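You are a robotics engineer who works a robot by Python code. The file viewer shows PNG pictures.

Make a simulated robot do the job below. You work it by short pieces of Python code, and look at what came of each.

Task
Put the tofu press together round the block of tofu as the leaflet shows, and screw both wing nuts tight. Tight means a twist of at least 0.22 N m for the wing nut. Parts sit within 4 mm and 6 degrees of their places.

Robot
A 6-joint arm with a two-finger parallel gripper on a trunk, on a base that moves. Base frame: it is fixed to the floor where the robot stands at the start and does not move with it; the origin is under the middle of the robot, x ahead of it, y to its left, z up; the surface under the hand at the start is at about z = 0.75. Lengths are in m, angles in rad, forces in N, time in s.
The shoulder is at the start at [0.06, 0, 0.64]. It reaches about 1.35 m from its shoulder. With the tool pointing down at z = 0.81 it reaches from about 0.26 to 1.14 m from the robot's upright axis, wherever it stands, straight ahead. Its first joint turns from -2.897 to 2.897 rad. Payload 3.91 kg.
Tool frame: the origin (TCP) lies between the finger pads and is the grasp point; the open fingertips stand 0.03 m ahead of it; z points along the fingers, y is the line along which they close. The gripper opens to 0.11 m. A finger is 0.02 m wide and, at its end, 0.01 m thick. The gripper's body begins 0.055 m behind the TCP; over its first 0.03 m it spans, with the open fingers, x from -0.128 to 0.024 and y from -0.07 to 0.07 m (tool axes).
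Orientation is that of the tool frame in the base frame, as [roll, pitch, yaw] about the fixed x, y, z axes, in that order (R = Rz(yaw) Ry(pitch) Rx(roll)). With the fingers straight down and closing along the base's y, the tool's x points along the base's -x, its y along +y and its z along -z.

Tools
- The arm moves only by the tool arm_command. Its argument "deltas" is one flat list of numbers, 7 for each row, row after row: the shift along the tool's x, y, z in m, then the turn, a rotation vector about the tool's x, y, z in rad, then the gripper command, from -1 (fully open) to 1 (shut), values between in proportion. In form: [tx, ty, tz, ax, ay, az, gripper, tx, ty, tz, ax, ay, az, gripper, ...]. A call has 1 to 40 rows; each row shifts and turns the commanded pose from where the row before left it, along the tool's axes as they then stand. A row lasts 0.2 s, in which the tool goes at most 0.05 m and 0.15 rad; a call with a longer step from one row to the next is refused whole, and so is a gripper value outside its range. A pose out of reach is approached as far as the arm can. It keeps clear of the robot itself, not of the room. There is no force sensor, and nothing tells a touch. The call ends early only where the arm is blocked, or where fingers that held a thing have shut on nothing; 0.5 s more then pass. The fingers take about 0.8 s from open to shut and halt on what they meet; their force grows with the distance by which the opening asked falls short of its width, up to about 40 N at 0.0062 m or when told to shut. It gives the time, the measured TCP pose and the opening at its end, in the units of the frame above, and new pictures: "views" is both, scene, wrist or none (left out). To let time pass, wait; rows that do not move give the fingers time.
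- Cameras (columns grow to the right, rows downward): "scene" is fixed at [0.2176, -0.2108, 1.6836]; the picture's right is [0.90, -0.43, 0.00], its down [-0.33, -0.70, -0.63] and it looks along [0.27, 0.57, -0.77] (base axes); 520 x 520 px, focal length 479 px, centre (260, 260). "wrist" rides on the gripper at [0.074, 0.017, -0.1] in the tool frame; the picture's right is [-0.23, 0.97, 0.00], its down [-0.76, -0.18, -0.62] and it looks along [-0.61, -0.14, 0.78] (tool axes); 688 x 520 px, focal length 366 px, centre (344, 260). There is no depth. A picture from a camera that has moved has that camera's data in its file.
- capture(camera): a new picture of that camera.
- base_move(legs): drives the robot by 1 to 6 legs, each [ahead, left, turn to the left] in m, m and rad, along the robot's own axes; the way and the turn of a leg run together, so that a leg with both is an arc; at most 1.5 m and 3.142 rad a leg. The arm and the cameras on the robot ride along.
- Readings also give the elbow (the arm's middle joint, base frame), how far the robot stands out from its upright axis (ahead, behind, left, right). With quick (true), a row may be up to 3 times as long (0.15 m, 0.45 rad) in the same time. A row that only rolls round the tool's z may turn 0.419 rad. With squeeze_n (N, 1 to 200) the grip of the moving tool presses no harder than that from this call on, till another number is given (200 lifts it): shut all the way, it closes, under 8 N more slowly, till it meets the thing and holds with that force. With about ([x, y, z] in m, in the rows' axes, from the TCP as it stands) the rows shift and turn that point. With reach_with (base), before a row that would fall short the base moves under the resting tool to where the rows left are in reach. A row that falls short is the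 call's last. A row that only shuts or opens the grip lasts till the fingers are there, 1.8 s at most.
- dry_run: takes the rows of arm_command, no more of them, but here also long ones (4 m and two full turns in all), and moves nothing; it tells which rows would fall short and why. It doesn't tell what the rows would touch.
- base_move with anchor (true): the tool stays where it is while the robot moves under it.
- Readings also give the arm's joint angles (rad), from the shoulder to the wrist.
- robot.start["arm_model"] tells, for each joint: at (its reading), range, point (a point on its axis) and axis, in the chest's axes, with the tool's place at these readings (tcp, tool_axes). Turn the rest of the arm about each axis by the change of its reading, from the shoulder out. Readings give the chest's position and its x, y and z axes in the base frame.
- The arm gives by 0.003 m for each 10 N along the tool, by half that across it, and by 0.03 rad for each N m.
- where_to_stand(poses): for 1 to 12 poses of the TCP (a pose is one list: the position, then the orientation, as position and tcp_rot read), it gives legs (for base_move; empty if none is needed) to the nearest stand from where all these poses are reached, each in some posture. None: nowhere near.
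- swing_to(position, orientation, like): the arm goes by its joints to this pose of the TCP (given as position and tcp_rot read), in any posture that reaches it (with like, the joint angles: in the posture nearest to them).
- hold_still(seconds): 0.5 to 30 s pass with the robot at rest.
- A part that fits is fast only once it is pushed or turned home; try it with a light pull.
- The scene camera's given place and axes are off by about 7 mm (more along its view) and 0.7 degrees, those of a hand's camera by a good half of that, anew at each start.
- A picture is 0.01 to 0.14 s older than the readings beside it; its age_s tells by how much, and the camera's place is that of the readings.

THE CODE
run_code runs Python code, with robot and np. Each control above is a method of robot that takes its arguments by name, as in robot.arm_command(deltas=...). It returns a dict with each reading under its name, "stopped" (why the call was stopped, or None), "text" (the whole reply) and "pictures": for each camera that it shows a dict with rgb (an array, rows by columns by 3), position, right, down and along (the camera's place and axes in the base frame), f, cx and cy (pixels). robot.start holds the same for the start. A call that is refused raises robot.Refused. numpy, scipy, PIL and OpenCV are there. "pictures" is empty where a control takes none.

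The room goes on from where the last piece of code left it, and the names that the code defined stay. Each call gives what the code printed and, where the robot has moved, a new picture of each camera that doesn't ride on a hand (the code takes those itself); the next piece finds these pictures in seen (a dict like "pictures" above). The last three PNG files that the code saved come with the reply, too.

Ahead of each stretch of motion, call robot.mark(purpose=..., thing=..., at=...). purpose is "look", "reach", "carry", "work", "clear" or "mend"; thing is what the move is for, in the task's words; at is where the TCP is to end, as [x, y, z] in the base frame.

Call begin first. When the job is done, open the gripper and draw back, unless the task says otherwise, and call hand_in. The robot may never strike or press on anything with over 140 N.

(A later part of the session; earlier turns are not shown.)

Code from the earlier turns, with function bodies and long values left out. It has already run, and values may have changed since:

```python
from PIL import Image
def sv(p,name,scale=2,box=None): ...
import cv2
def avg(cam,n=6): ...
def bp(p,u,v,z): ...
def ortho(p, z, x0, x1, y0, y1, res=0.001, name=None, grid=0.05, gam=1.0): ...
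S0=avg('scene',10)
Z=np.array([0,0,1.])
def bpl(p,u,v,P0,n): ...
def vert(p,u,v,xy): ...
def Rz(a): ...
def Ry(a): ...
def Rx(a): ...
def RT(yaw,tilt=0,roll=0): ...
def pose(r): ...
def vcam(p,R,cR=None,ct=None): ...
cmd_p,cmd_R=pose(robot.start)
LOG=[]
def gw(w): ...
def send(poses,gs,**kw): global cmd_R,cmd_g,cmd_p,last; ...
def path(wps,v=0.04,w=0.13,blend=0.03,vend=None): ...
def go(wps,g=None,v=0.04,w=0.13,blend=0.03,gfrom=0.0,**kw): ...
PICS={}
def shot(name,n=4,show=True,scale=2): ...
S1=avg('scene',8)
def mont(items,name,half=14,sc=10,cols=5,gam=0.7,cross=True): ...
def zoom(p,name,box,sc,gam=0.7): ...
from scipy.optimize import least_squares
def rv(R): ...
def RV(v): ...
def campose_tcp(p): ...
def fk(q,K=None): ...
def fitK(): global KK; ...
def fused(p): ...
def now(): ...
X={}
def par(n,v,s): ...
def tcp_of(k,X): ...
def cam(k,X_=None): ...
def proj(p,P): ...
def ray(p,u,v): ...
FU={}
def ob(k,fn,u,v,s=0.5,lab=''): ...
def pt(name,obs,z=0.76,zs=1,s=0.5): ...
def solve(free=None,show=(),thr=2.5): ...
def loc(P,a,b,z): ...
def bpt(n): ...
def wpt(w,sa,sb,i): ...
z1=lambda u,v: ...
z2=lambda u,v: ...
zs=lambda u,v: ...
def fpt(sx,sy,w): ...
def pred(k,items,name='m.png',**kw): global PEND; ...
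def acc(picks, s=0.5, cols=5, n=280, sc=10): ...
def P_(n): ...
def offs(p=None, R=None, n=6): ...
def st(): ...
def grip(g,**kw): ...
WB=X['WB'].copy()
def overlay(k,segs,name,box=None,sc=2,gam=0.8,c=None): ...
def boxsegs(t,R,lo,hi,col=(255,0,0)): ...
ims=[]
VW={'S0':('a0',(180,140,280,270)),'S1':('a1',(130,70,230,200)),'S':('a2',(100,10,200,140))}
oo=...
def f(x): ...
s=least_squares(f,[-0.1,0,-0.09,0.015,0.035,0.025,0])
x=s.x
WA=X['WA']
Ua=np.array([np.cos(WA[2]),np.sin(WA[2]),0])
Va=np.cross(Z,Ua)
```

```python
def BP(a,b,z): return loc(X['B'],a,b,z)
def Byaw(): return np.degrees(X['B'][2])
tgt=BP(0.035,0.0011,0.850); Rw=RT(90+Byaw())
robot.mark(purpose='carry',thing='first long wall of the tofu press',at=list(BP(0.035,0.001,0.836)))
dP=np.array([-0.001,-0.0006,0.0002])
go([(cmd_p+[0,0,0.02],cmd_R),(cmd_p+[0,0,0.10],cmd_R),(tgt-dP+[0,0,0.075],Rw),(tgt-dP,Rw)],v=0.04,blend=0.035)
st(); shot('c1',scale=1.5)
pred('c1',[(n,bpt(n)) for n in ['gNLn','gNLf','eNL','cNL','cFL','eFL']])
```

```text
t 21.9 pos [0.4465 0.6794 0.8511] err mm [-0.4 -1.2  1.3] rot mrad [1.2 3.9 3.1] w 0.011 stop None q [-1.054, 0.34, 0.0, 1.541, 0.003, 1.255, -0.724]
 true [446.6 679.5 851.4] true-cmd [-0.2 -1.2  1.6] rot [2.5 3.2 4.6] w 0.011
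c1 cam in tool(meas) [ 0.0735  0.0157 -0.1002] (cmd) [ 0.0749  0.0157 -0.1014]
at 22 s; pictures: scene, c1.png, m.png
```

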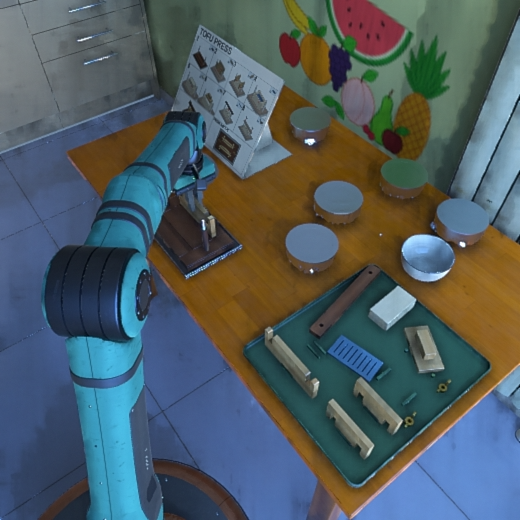

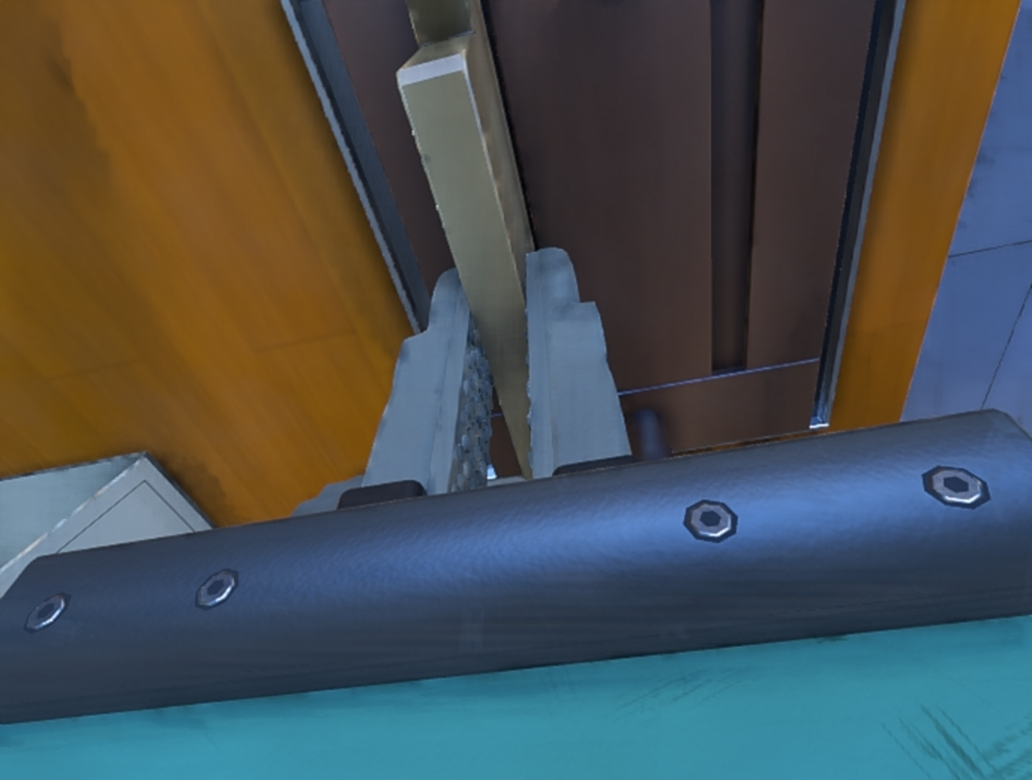

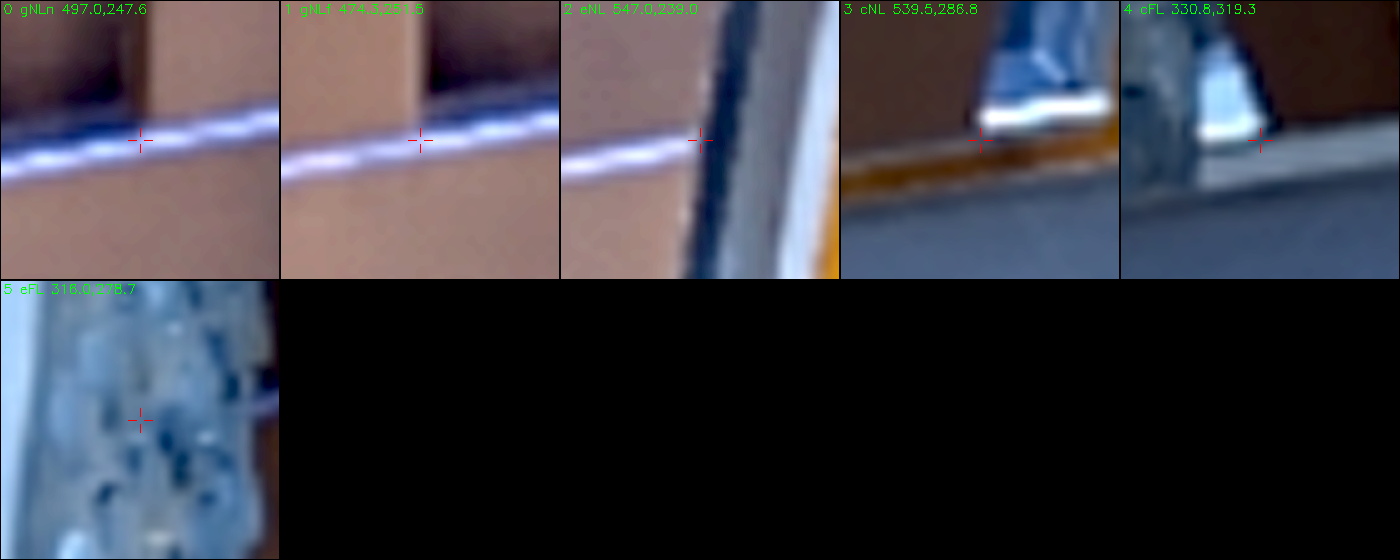

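```python
acc([(149,136),(423,143),(707,140),(978,135)])
ob('c1',P_('leafc')[1],148/1.5,452/1.5,1.0,'leafc')
fitK(); FU.clear(); [cam(k) for k in PICS]
solve(show=['wt','wr','B','Bz','Bd','v_c1'])
def toF(P,q):
    d=np.asarray(q)[:2]-P[:2]; c,s=np.cos(P[2]),np.sin(P[2]); return np.array([c*d[0]+s*d[1],-s*d[0]+c*d[1],q[2]])
def toB(q): return toF(X['B'],q)
def sample(c,P):
    uv=(proj(c,P)-0.5).astype(np.float32)
    return cv2.remap(c['rgb'].astype(np.float32),uv[...,0],uv[...,1],cv2.INTER_CUBIC)
def orthoF(k,P,z,a0,a1,b0,b1,ra,rb,name=None,ga=0.01,gb=0.01,gam=0.6):
    # columns: a (to the right), rows: b (upward)
    A,Bb=np.meshgrid(np.arange(a0,a1,ra),np.arange(b1,b0,-rb)); c,s=np.cos(P[2]),np.sin(P[2])
    im=sample(cam(k),np.stack([P[0]+c*A-s*Bb,P[1]+s*A+c*Bb,np.full_like(A,z)],-1))
    im=(255*np.clip(im/np.percentile(im,99.5),0,1)**gam).astype(np.uint8).copy()
    for a in np.arange(np.ceil(a0/ga-1e-6)*ga,a1-1e-6,ga):
        x=int(round((a-a0)/ra)); im[::6,x]=(255,0,0); cv2.putText(im,'%g'%round(a*1e3,1),(x+1,12),0,0.4,(0,255,0),1)
    for b in np.arange(np.ceil(b0/gb+1e-6)*gb,b1,gb):
        y=int(round((b1-b)/rb)); im[min(y,im.shape[0]-1),::6]=(255,0,0); cv2.putText(im,'%g'%round(b*1e3,1),(1,y-2),0,0.4,(0,255,0),1)
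    if name: Image.fromarray(im).save(name)
    return im
t,R=tcp_of('c1',X)
for x in (-0.08,0,0.08): print((toB(t+R@np.array([x+0.0011,0,0.071]))*1e3).round(2))
zb=(t+R@np.array([0,0,0.071]))[2]
Image.fromarray(np.hstack([orthoF('c1',X['B'],z,0.02,0.04,-0.065,0.05,0.00004,0.00015,ga=0.002) for z in (X['Bz'][0],zb)])).save('z1.png')
```

```text
K [ 0.0603  0.0005  0.6398  0.0509  0.5947 -0.0437  0.5463  0.2054 -0.0013  0.0011  0.001   0.0007  0.001  -0.0013] rms 0.9560467789214849
rms 0.57 n 118
wt [ 1.5  1.8 10.1] +- [0.3 1.1 1.5]
wr [-5.7  3.4 -1.5] +- [1.9 1.6 1.3]
B [411.7 672.1 202.2] +- [0.4 0.4 1.6]
Bz [772.3 847.  878.9] +- [1.5 1.5 1.5]
Bd [ 28.3  41.6  69.9  80.7 119.8  99.8] +- [0.2 0.2 0.2 0.2 0.2 0.2]
v_c1 [ 0.1  0.1  0.   0.   0.2 -0.1] +- [0.3 0.3 0.3 0.7 0.7 0.7]
[ 35.39  79.49 780.61]
[ 35.7   -0.51 780.35]
[ 36.02 -80.51 780.09]
at 22 s; pictures: z1.png
```

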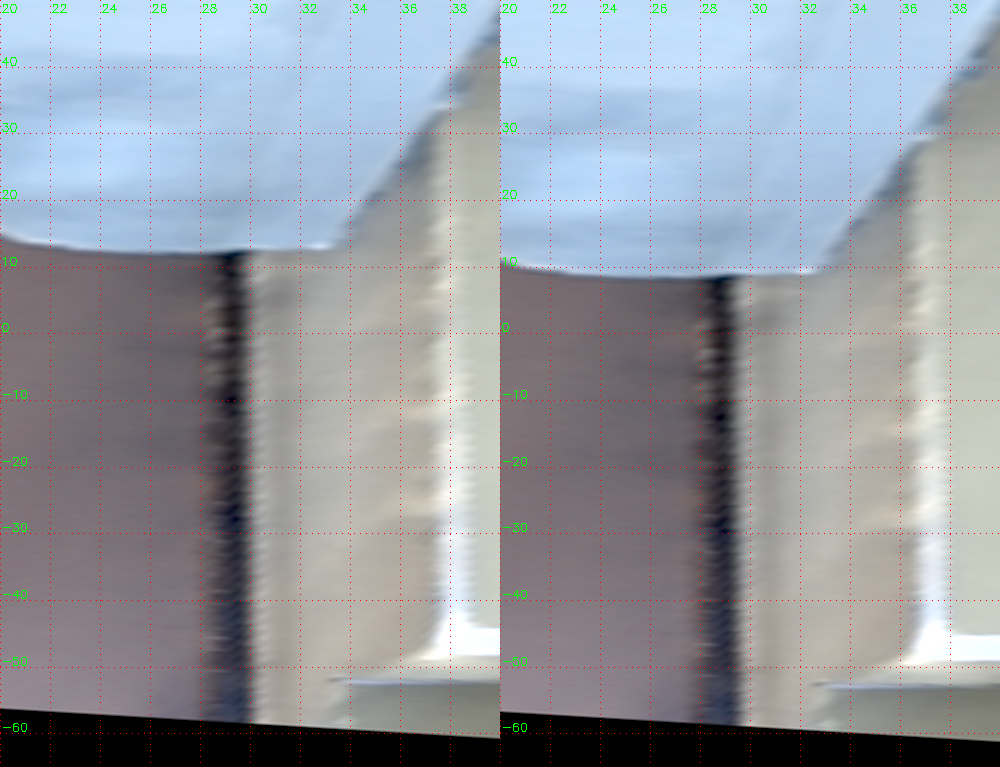

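```python
def UB(): return np.array([np.cos(X['B'][2]),np.sin(X['B'][2]),0])
def VB(): return np.cross(Z,UB())
def nudge(da=0,db=0,dz=0,dyaw=0,v=0.01,rot=None,**kw):
    R=Rz(dyaw/1e3)@cmd_R
    if rot is not None: R=RV(rot)@R
    return go([(cmd_p+(UB()*da+VB()*db+Z*dz)/1e3,R)],v=v,**kw)
nudge(-0.6,0.5,-6.0,-4,v=0.006)
t,R=st(); shot('c2',show=False)
for x in (-0.08,0,0.08): print((toB(t+R@np.array([x+0.0011,0,0.071]))*1e3).round(2))
zb=(t+R@np.array([0,0,0.071]))[2]
Image.fromarray(np.hstack([orthoF('c2',X['B'],z,0.02,0.04,-0.065,0.05,0.00004,0.00015,ga=0.002) for z in (X['Bz'][0],zb)])).save('z1.png')
pred('c2',[(n,bpt(n)) for n in ['gNLn','gNLf','eNL','cNL']])
```

```text
t 22.7 pos [0.4463 0.6792 0.8443] err mm [ 0.1 -1.8  0.5] rot mrad [ 0.5  2.7 -0.9] w 0.011 stop None q [-1.054, 0.344, 0.0, 1.546, 0.003, 1.248, -0.714]
 true [446.1 679.8 845.2] true-cmd [-0.1 -1.2  1.4] rot [ 1.5  3.9 -1.6] w 0.011
c2 cam in tool(meas) [ 0.0724  0.0176 -0.1011] (cmd) [ 0.0743  0.0176 -0.1016]
[ 35.5   79.77 774.42]
[ 35.01  -0.23 774.24]
[ 34.52 -80.23 774.07]
at 23 s; pictures: scene, z1.png, m.png
```

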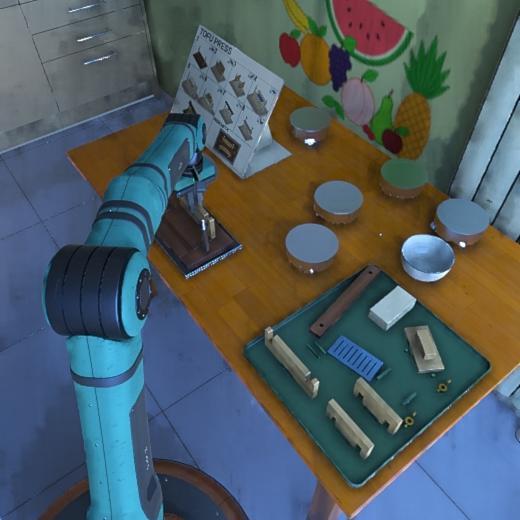

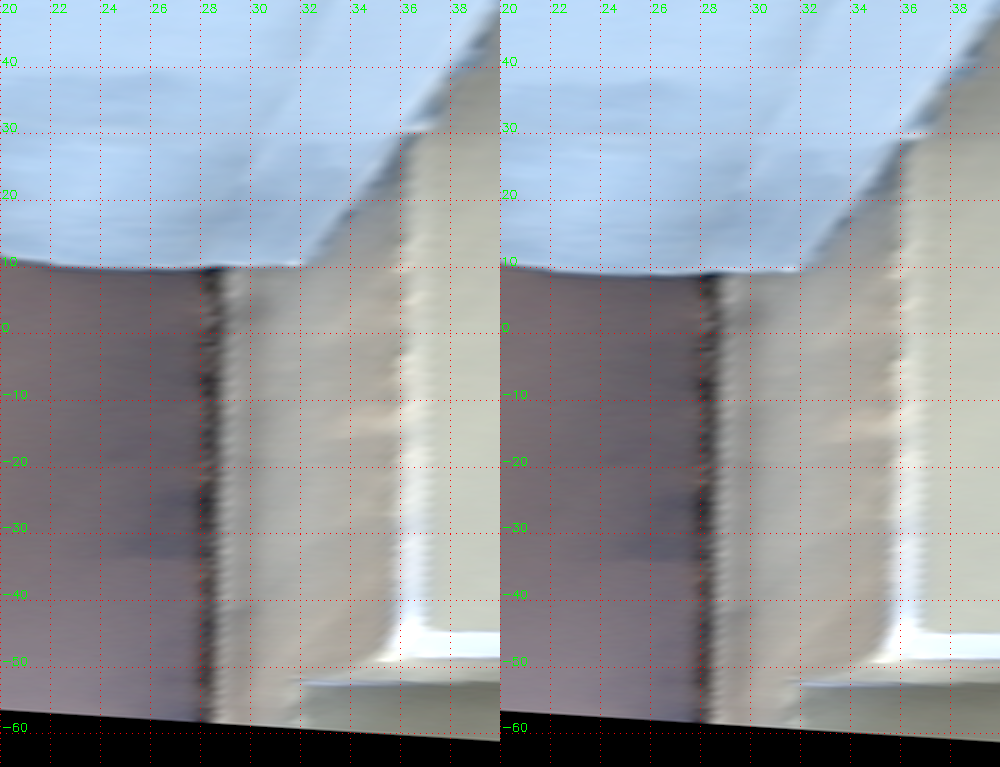

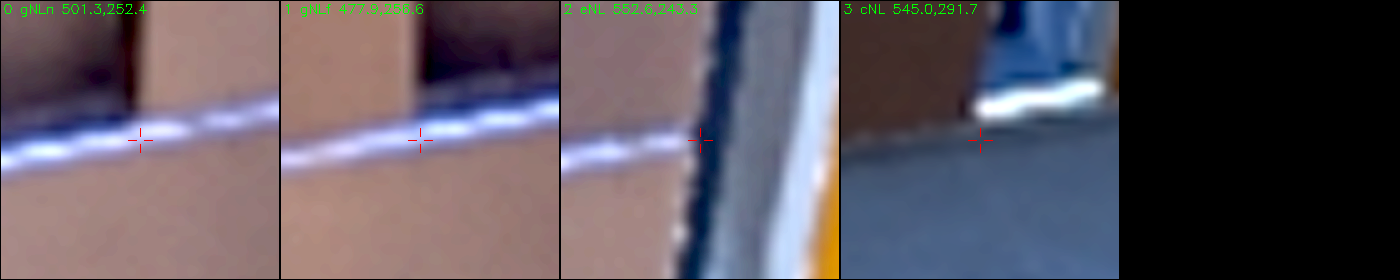

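```python
nudge(0,0,-7.5,0,v=0.005)
t,R=st(); shot('c3',show=False)
for x in (-0.08,0,0.08): print((toB(t+R@np.array([x+0.0011,0,0.071]))*1e3).round(2))
mont([(k,u,v,k) for k in ['b5','c2','c3'] for u,v in [(264.5,57.7),(310.1,45.6)]],'m.png',cols=2)
```

```text
t 23.7 pos [0.4446 0.6787 0.8385] err mm [-1.6 -2.3  2.2] rot mrad [-4.4  1.7  5.1] w 0.011 stop None q [-1.056, 0.346, 0.0, 1.555, -0.002, 1.239, -0.714]
 true [445.  679.4 839.3] true-cmd [-1.2 -1.6  3. ] rot [-2.5  1.1  3.3] w 0.011
c3 cam in tool(meas) [ 0.0727  0.0172 -0.1012] (cmd) [ 0.0743  0.0185 -0.1037]
[ 34.07  79.22 768.08]
[ 33.97  -0.78 768.27]
[ 33.87 -80.78 768.45]
at 24 s; pictures: scene, m.png
```

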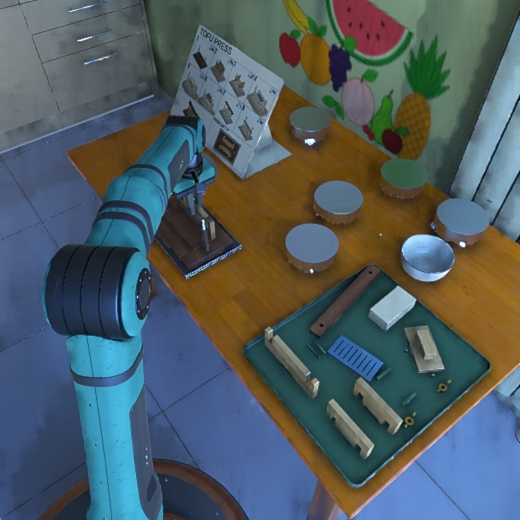

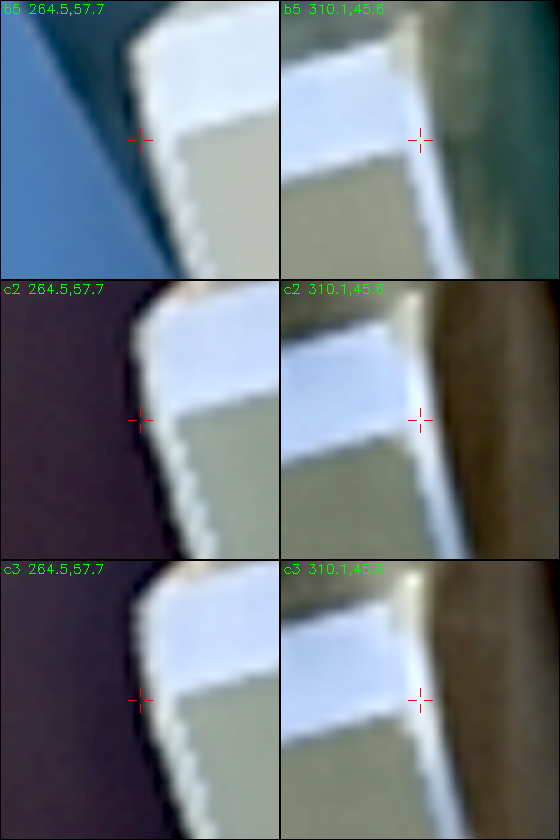

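```python
robot.mark(purpose='work',thing='first long wall of the tofu press',at=list(BP(0.035,0.001,0.835)))
nudge(0,0,-5,0,v=0.005)
t,R=st(); shot('c4',scale=1.5)
for x in (-0.08,0,0.08): print((toB(t+R@np.array([x+0.0011,0,0.071]))*1e3).round(2))
pred('c4',[(n,bpt(n)) for n in ['gNLn','gNLf','eNL']])
mont([(k,u,v,k) for k in ['c3','c4'] for u,v in [(264.5,57.7),(310.1,45.6)]],'m2.png',cols=4)
```

```text
t 24.4 pos [0.4445 0.6787 0.8385] err mm [-1.7 -2.3  7.2] rot mrad [-4.2  0.8  5.1] w 0.011 stop None q [-1.058, 0.347, 0.0, 1.555, -0.003, 1.239, -0.712]
 true [444.5 679.7 838.9] true-cmd [-1.7 -1.3  7.6] rot [-2.8  0.2  3.3] w 0.011
c4 cam in tool(meas) [ 0.0727  0.0173 -0.1011] (cmd) [ 0.0744  0.0188 -0.1086]
[ 33.68  79.63 767.69]
[ 33.58  -0.37 767.91]
[ 33.48 -80.37 768.13]
at 24 s; pictures: scene, c4.png, m.png, m2.png
```

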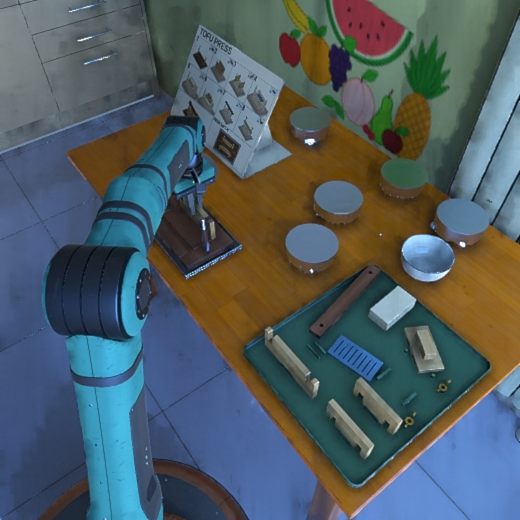

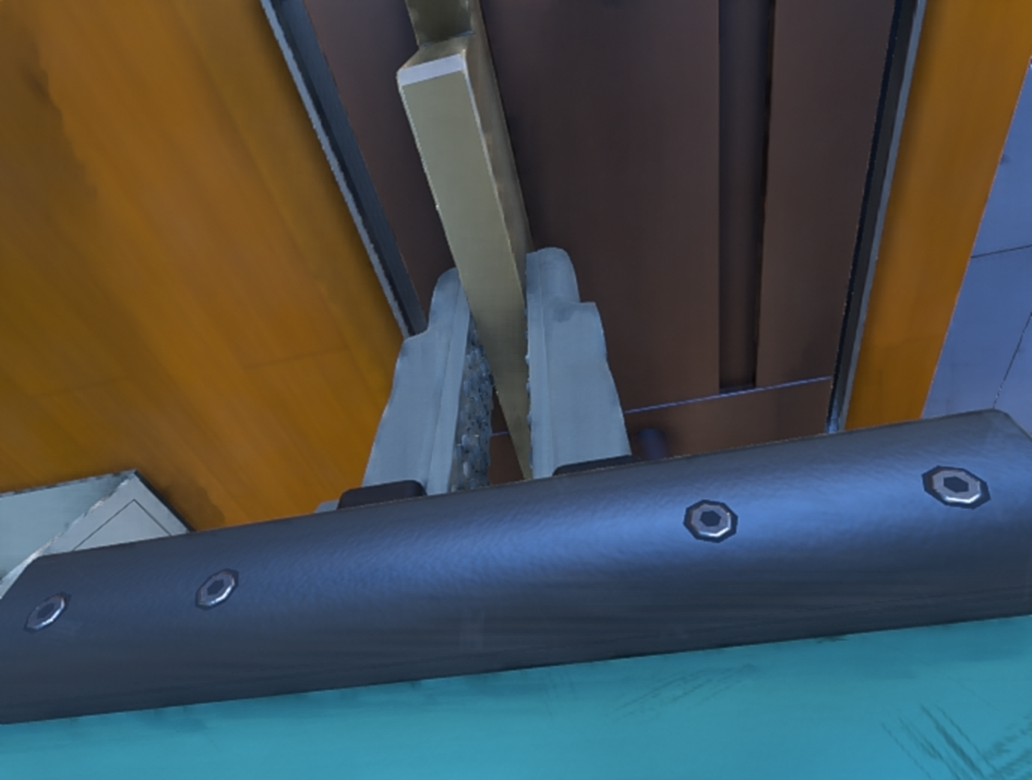

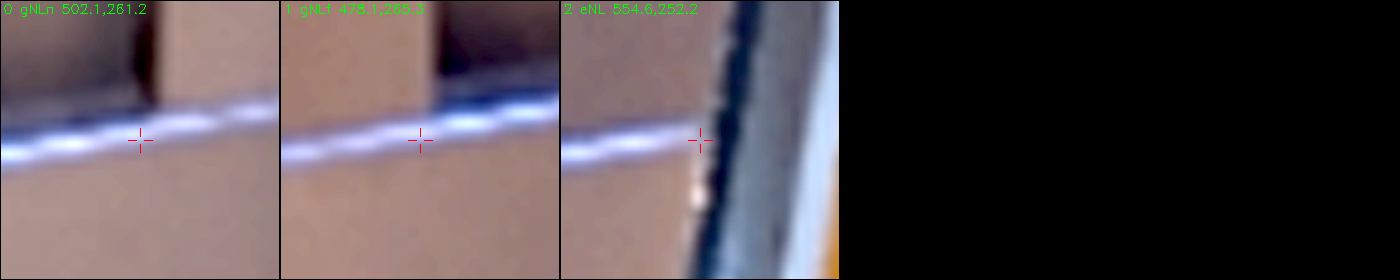

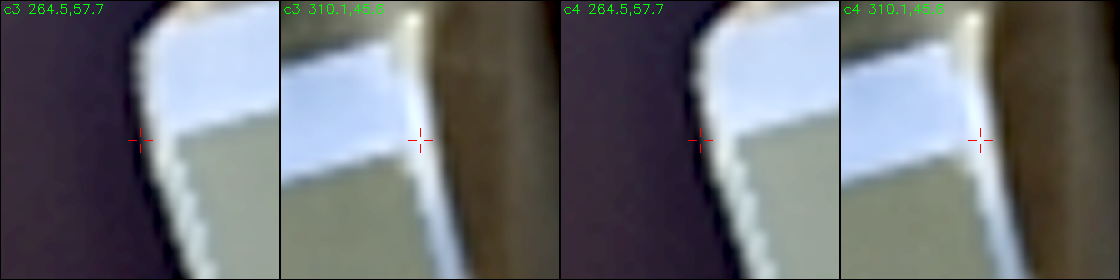

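```python
for l in LOG[-2:]: l['contact']=True
acc([(160,126),(439,128),(710,129)])
solve(free=['v_c4'],show=['v_c4'])
t,R=tcp_of('c4',X); print(toB(t+R@np.array([0.0011,0,0.071])),toB(cam('c4')['position']))
Image.fromarray(np.hstack([orthoF('c4',X['B'],X['Bz'][0],-0.048,-0.022,0.0,0.09,0.00005,0.0001,ga=0.002,gb=0.004),orthoF('c4',X['B'],X['Bz'][0],0.02,0.04,-0.07,0.02,0.00005,0.0001,ga=0.002)[:900]])).save('z1.png')
```

```text
rms 0.58 n 121
v_c4 [ 0.7  0.5  0.2  0.1 -0.  -0.2] +- [0.3 0.3 0.3 0.7 0.7 0.7]
[0.0344 0.     0.7681] [ 0.0177 -0.0646  0.9325]
at 24 s; pictures: z1.png
```

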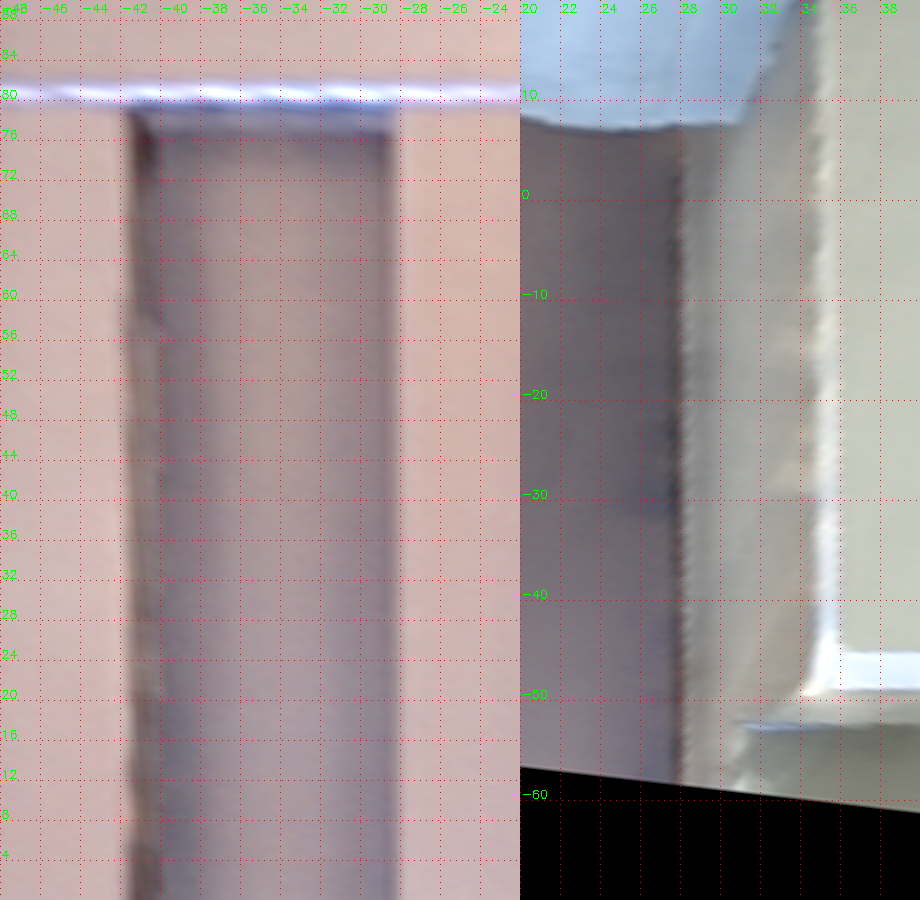

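```python
robot.mark(purpose='clear',thing='first long wall of the tofu press',at=list(cmd_p+[0,0,0.09]))
p1=cmd_p+[0,0,0.005]
send([(p1,cmd_R),(p1,cmd_R),(p1,cmd_R)],[1,1,gw(0.035)])
WA=X['WA'].copy(); tgt=np.array([WA[0],WA[1],0.825]); Rw=RT(90+np.degrees(WA[2]))
robot.mark(purpose='reach',thing='second long wall of the tofu press',at=list(tgt))
dP=np.array([-0.0012,-0.0005,0.0002])
go([(cmd_p+[0,0,0.09],cmd_R),(BP(-0.0,-0.2,0.925),Rw),(tgt-dP+[0,0,0.065],Rw),(tgt-dP,Rw)],v=0.042,blend=0.03)
st(); shot('d1',show=False)
pred('d1',[('WA%d%d%d'%a,wpt('WA',*a)) for a in [(1,-1,1),(-1,-1,1)]]+[P_('pl2'),P_('hole1')])
sv(PICS['d1'],'d1.png',1.5)
```

```text
t 25.5 pos [0.4456 0.6807 0.8379] err mm [-0.6 -0.3  1.6] rot mrad [1.6 2.  4.1] w 0.0349 stop None q [-1.056, 0.347, 0.0, 1.559, 0.002, 1.232, -0.716]
t 30.2 pos [0.4746 0.195  0.826 ] err mm [-0.6 -1.4  1.2] rot mrad [ 2.6  2.2 -2.1] w 0.0349 stop None q [-0.442, -0.171, 0.0, 2.199, 0.003, 1.112, -1.332]
 true [474.4 196.3 825.9] true-cmd [-0.7 -0.1  1.1] rot [ 3.2  2.4 -3.2] w 0.0349
d1 cam in tool(meas) [ 0.072   0.0174 -0.0995] (cmd) [ 0.0735  0.0182 -0.1005]
at 30 s; pictures: scene, m.png, d1.png
```

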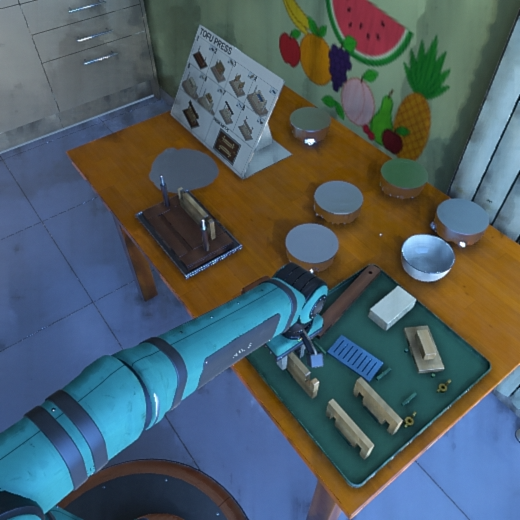

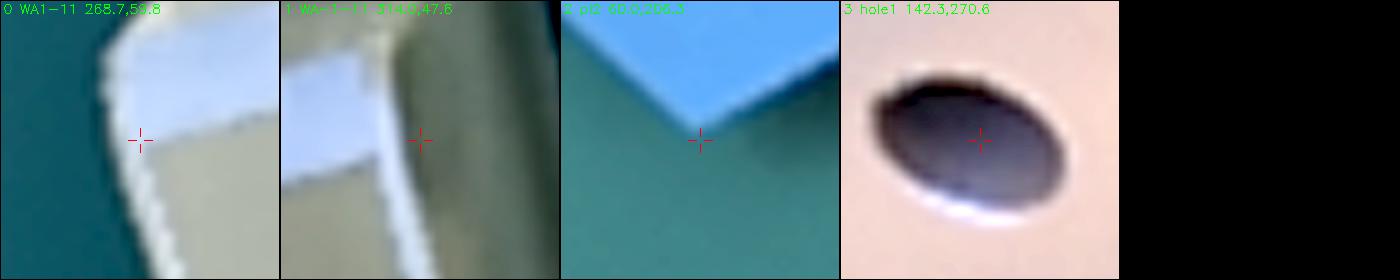

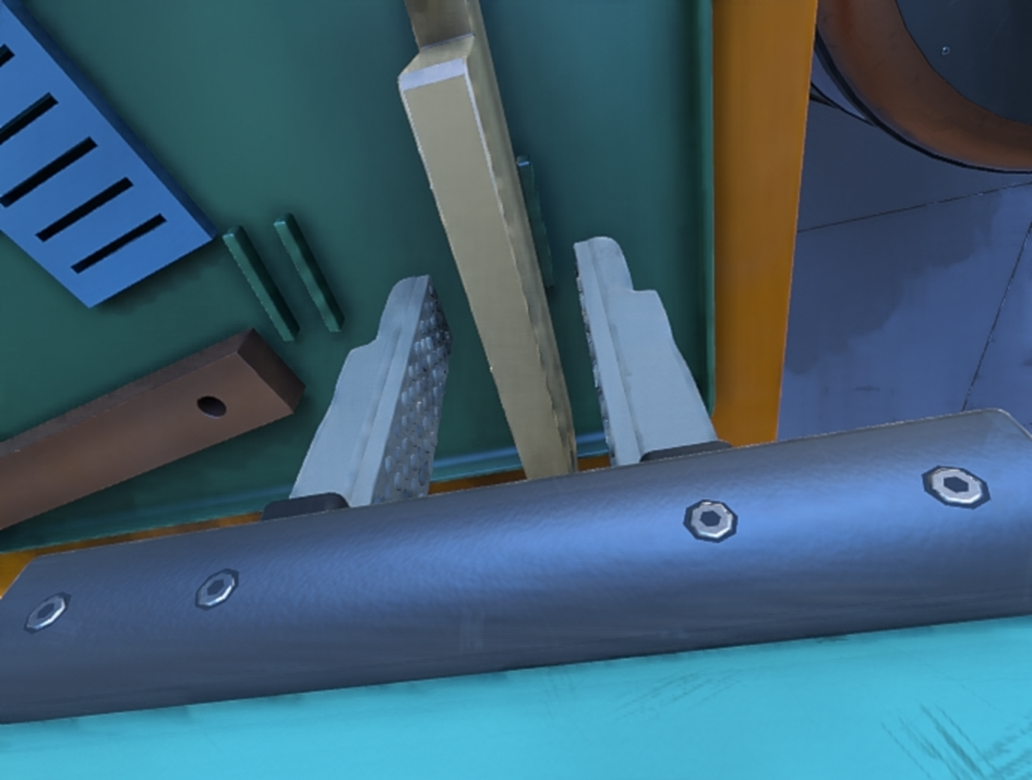

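```python
acc([(695,138),(968,146)])
grip(1); G=st()
hx,hz=0.0005,0.0718
tgt=BP(-0.035,hx,X['Bz'][0]+hz+0.004); Rw=RV([-0.002,-0.003,-0.004])@RT(90+Byaw())
robot.mark(purpose='carry',thing='second long wall of the tofu press',at=list(BP(-0.035,hx,0.84)))
dP=np.array([-0.0001,-0.0011,0.0014])
go([(cmd_p+[0,0,0.02],cmd_R),(cmd_p+[0,0,0.10],cmd_R),(tgt-dP+[0,0,0.078],Rw),(tgt-dP,Rw)],v=0.04,blend=0.035)
t,R=st(); shot('d2',scale=1.5)
for x in (-0.08,0,0.08): print((toB(t+R@np.array([x+hx,0,hz]))*1e3).round(2))
pred('d2',[(n,bpt(n)) for n in ['gFLn','gNLf','eNL','cNL']])
zb=(t+R@np.array([0,0,hz]))[2]
Image.fromarray(np.hstack([orthoF('d2',X['B'],z,-0.05,-0.03,-0.065,0.05,0.00004,0.00015,ga=0.002) for z in (X['Bz'][0],zb)])).save('z1.png')
```

```text
t 31.0 pos [0.475  0.1946 0.8259] err mm [-0.2 -1.8  1.1] rot mrad [ 2.6  2.2 -2.1] w 0.0111 stop None q [-0.44, -0.171, 0.0, 2.199, 0.003, 1.112, -1.333]
 true [474.8 195.7 825.9] true-cmd [-0.3 -0.7  1.1] rot [ 3.1  2.7 -3.4] w 0.0111
t 35.5 pos [0.3766 0.6652 0.8482] err mm [-0.8 -1.4  1.5] rot mrad [4.6 5.2 3.6] w 0.0111 stop None q [-1.127, 0.271, 0.0, 1.648, 0.003, 1.218, -0.646]
 true [377.1 666.1 847.9] true-cmd [-0.4 -0.5  1.2] rot [5.  5.5 3.1] w 0.0111
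d2 cam in tool(meas) [ 0.0727  0.0158 -0.1005] (cmd) [ 0.0746  0.0162 -0.1017]
[-35.21  80.86 776.34]
[-35.28   0.86 776.06]
[-35.35 -79.14 775.79]
at 35 s; pictures: scene, d2.png, m.png, z1.png
```

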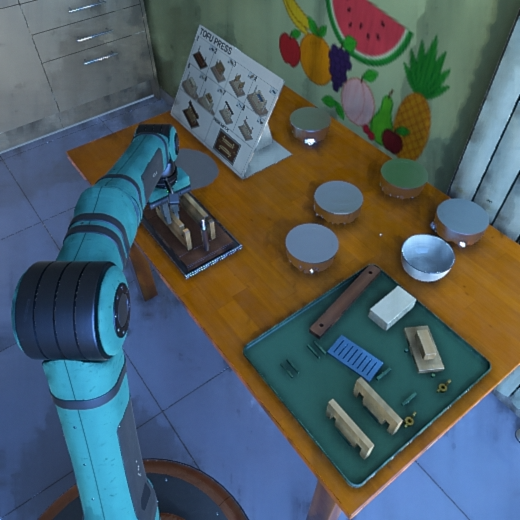

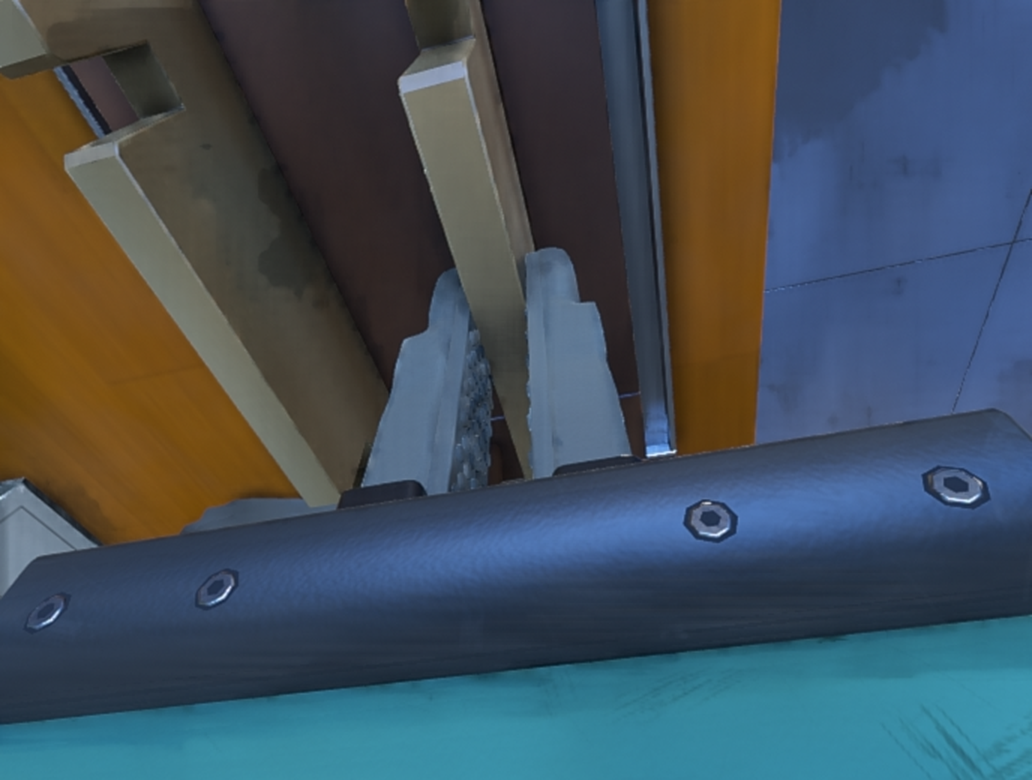

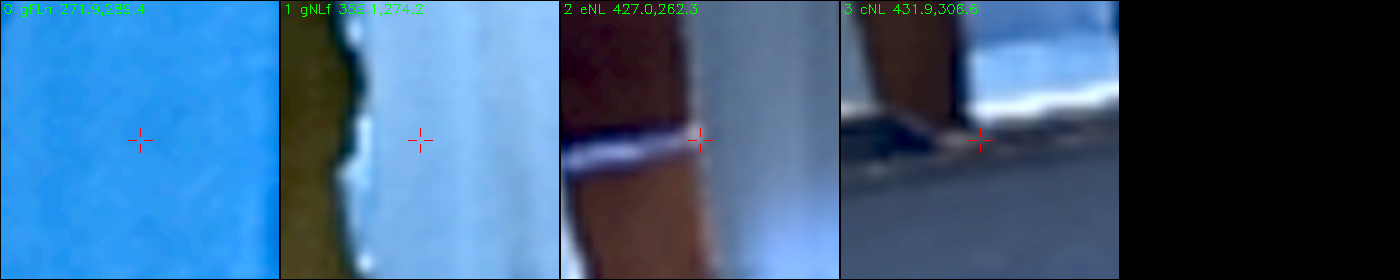

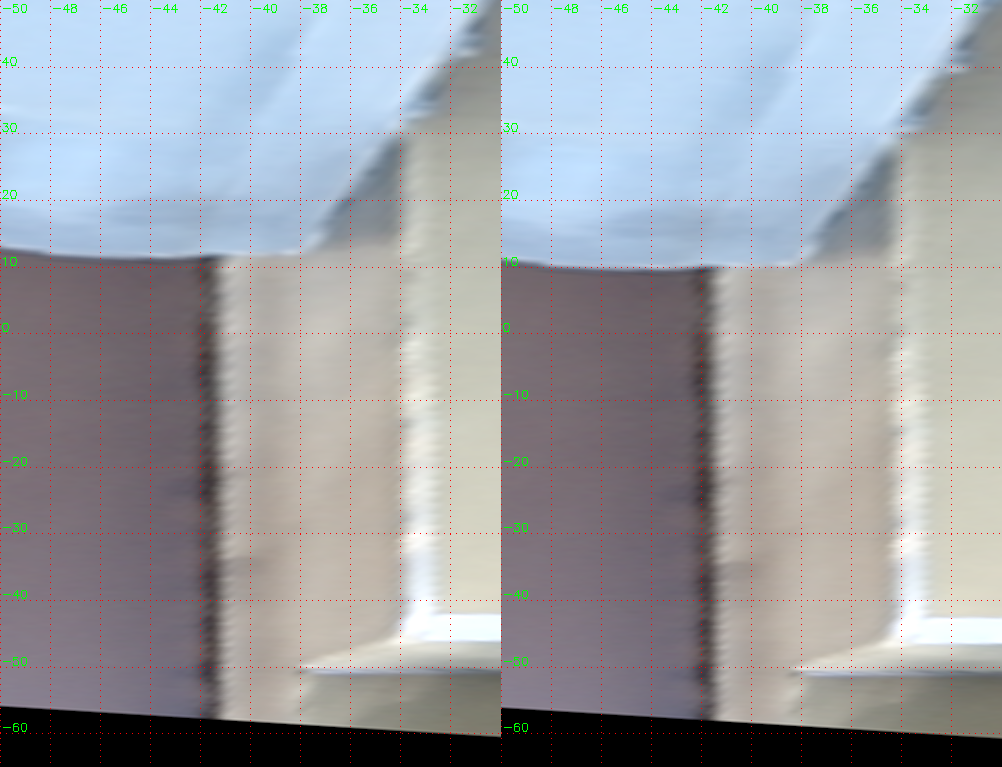

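```python
p1=cmd_p+(UB()*0.5-VB()*1.1-Z*1.5)/1e3
go([(p1,cmd_R),(p1-Z*0.010,cmd_R)],v=0.004,blend=0.001); LOG[-1]['contact']=True
t,R=st(); shot('d3',scale=1.5)
for x in (-0.08,0,0.08): print((toB(t+R@np.array([x+hx,0,hz]))*1e3).round(2))
mont([(k,u,v,k) for k in ['d2','d3'] for u,v in [(264.5,57.7),(310.1,45.6)]],'m2.png',cols=4)
```

```text
t 36.6 pos [0.3776 0.6626 0.8387] err mm [-0.5 -3.1  3.5] rot mrad [4.6 5.2 3.6] w 0.0111 stop None q [-1.124, 0.272, 0.0, 1.66, 0.003, 1.204, -0.648]
 true [378.3 664.4 839.7] true-cmd [ 0.1 -1.2  4.5] rot [5.6 5.9 1.9] w 0.0111
d3 cam in tool(meas) [ 0.0706  0.0155 -0.1015] (cmd) [ 0.0741  0.0159 -0.1047]
[-34.29  79.01 768.24]
[-34.46  -0.99 767.91]
[-34.63 -80.99 767.58]
at 37 s; pictures: scene, d3.png, m2.png
```

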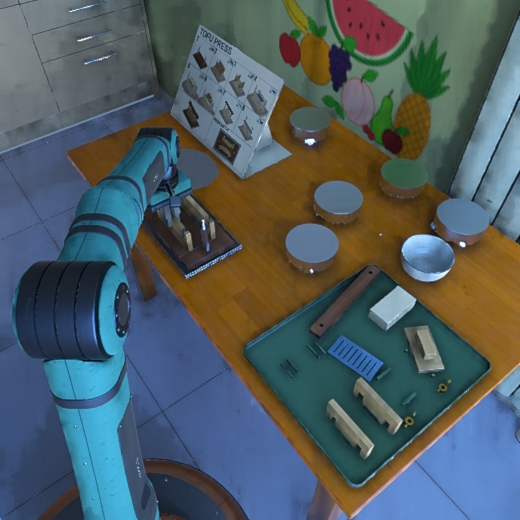

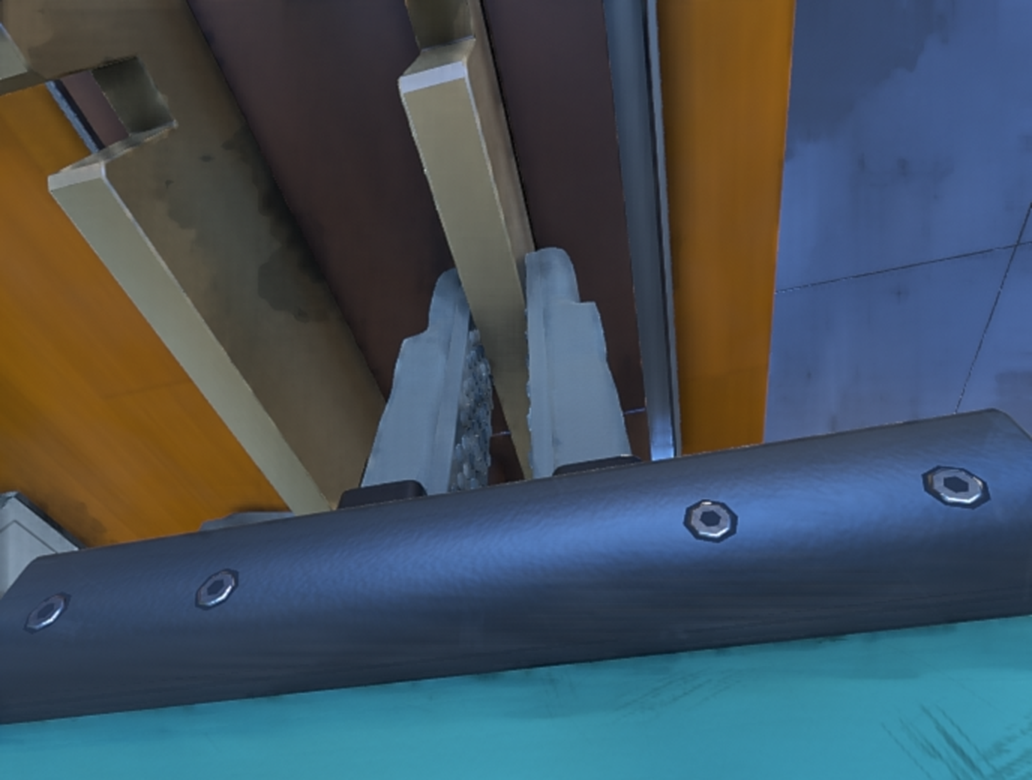

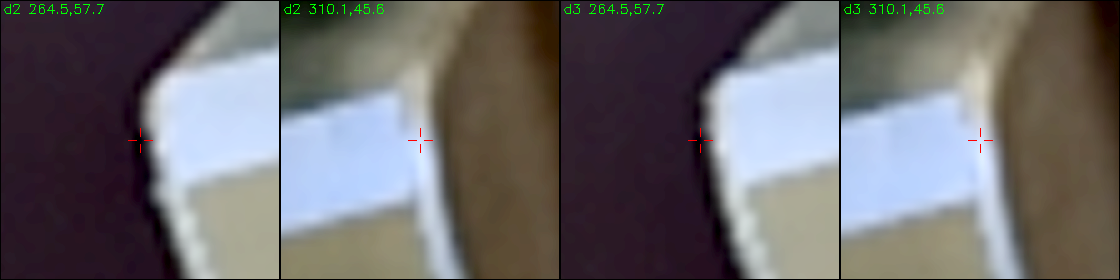

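```python
T=cam('T')
for uv in [(568,258),(581,302),(596,303),(608,365),(632,456),(641,461)]: print((bpl(T,uv[0]/1.5,uv[1]/1.5,np.array([0.0098,0,0]),np.array([1.,0,0]))*1e3).round(1))
par('SA',[0.51,0.03,0.2],[1,1,0.02]); par('SB',[0.585,0.045,0.2],[1,1,0.02]); par('Sd',[0.006,0.06,0.8135],[.0002,1,.002])
def spt(w,sa,sb): return lambda X:loc(X[w],sa*X['Sd'][0],sb*X['Sd'][1],X['Sd'][2])
z3=lambda u,v:(315+u/9,360+v/9)
for w,sa,sb,uv in [('SA',1,1,z3(161,344)),('SA',-1,1,z3(116,378)),('SA',1,-1,z3(537,764)),('SA',-1,-1,z3(490,802)),('SB',1,1,z3(415,149)),('SB',-1,1,z3(373,181)),('SB',1,-1,z3(797,543)),('SB',-1,-1,z3(755,578))]: ob('S',spt(w,sa,sb),*uv,0.6,w)
solve(free=['SA','SB','Sd'],show='all')
robot.mark(purpose='clear',thing='second long wall of the tofu press',at=list(cmd_p+[0,0,0.09]))
p1=cmd_p+[0,0,0.002]
send([(p1,cmd_R),(p1,cmd_R)],[1,gw(0.035)])
SB=X['SB'].copy(); tgt=np.array([SB[0],SB[1],0.822])
robot.mark(purpose='reach',thing='first short wall of the tofu press',at=list(tgt))
dP=np.array([-0.0006,-0.0006,0.0008])
go([(cmd_p+[0,0,0.09],cmd_R),(BP(0.0,-0.2,0.93),RT(101.5)),(tgt-dP+[0,0,0.085],RT(101.5,-7))],v=0.042,blend=0.03)
st(); shot('e1')
pred('e1',[('%s%d%d'%a,spt(*a)) for a in [(w,sa,sb) for w in ('SB','SA') for sb in (-1,1) for sa in (1,-1)]]+[P_(n) for n in ['pl1','pl2','hole1','peg']])
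```

```text
[ 9.8 16.2 23.9]
[ 9.8 17.3  3.2]
[ 9.8 20.2  1.7]
[  9.8  19.8 -19. ]
[  9.8  20.3 -40.4]
[  9.8  21.3 -41.5]
rms 0.59 n 131
SA [509.1  23.5 204.7] +- [0.9 0.8 9.5]
SB [583.2  38.5 208.3] +- [ 1.   0.8 10. ]
Sd [  6.1  55.5 813.5] +- [0.2 0.4 2. ]
t 38.0 pos [0.3783 0.6632 0.8381] err mm [ 0.2 -2.5  0.9] rot mrad [-1.  -2.3  1.6] w 0.0351 stop None q [-1.127, 0.274, 0.0, 1.662, -0.007, 1.201, -0.642]
t 43.3 pos [0.5809 0.0388 0.9053] err mm [-2.9 -0.3 -0.9] rot mrad [4.2 0.3 1.2] w 0.0351 stop None q [-0.119, -0.106, 0.0, 1.986, -0.122, 1.25, -1.618]
 true [582.6  38.7 905.9] true-cmd [-1.2 -0.3 -0.3] rot [5.4 0.2 2.1] w 0.0351
e1 cam in tool(meas) [ 0.0745  0.015  -0.0998] (cmd) [ 0.0745  0.0179 -0.0987]
at 43 s; pictures: scene, e1.png, m.png
```

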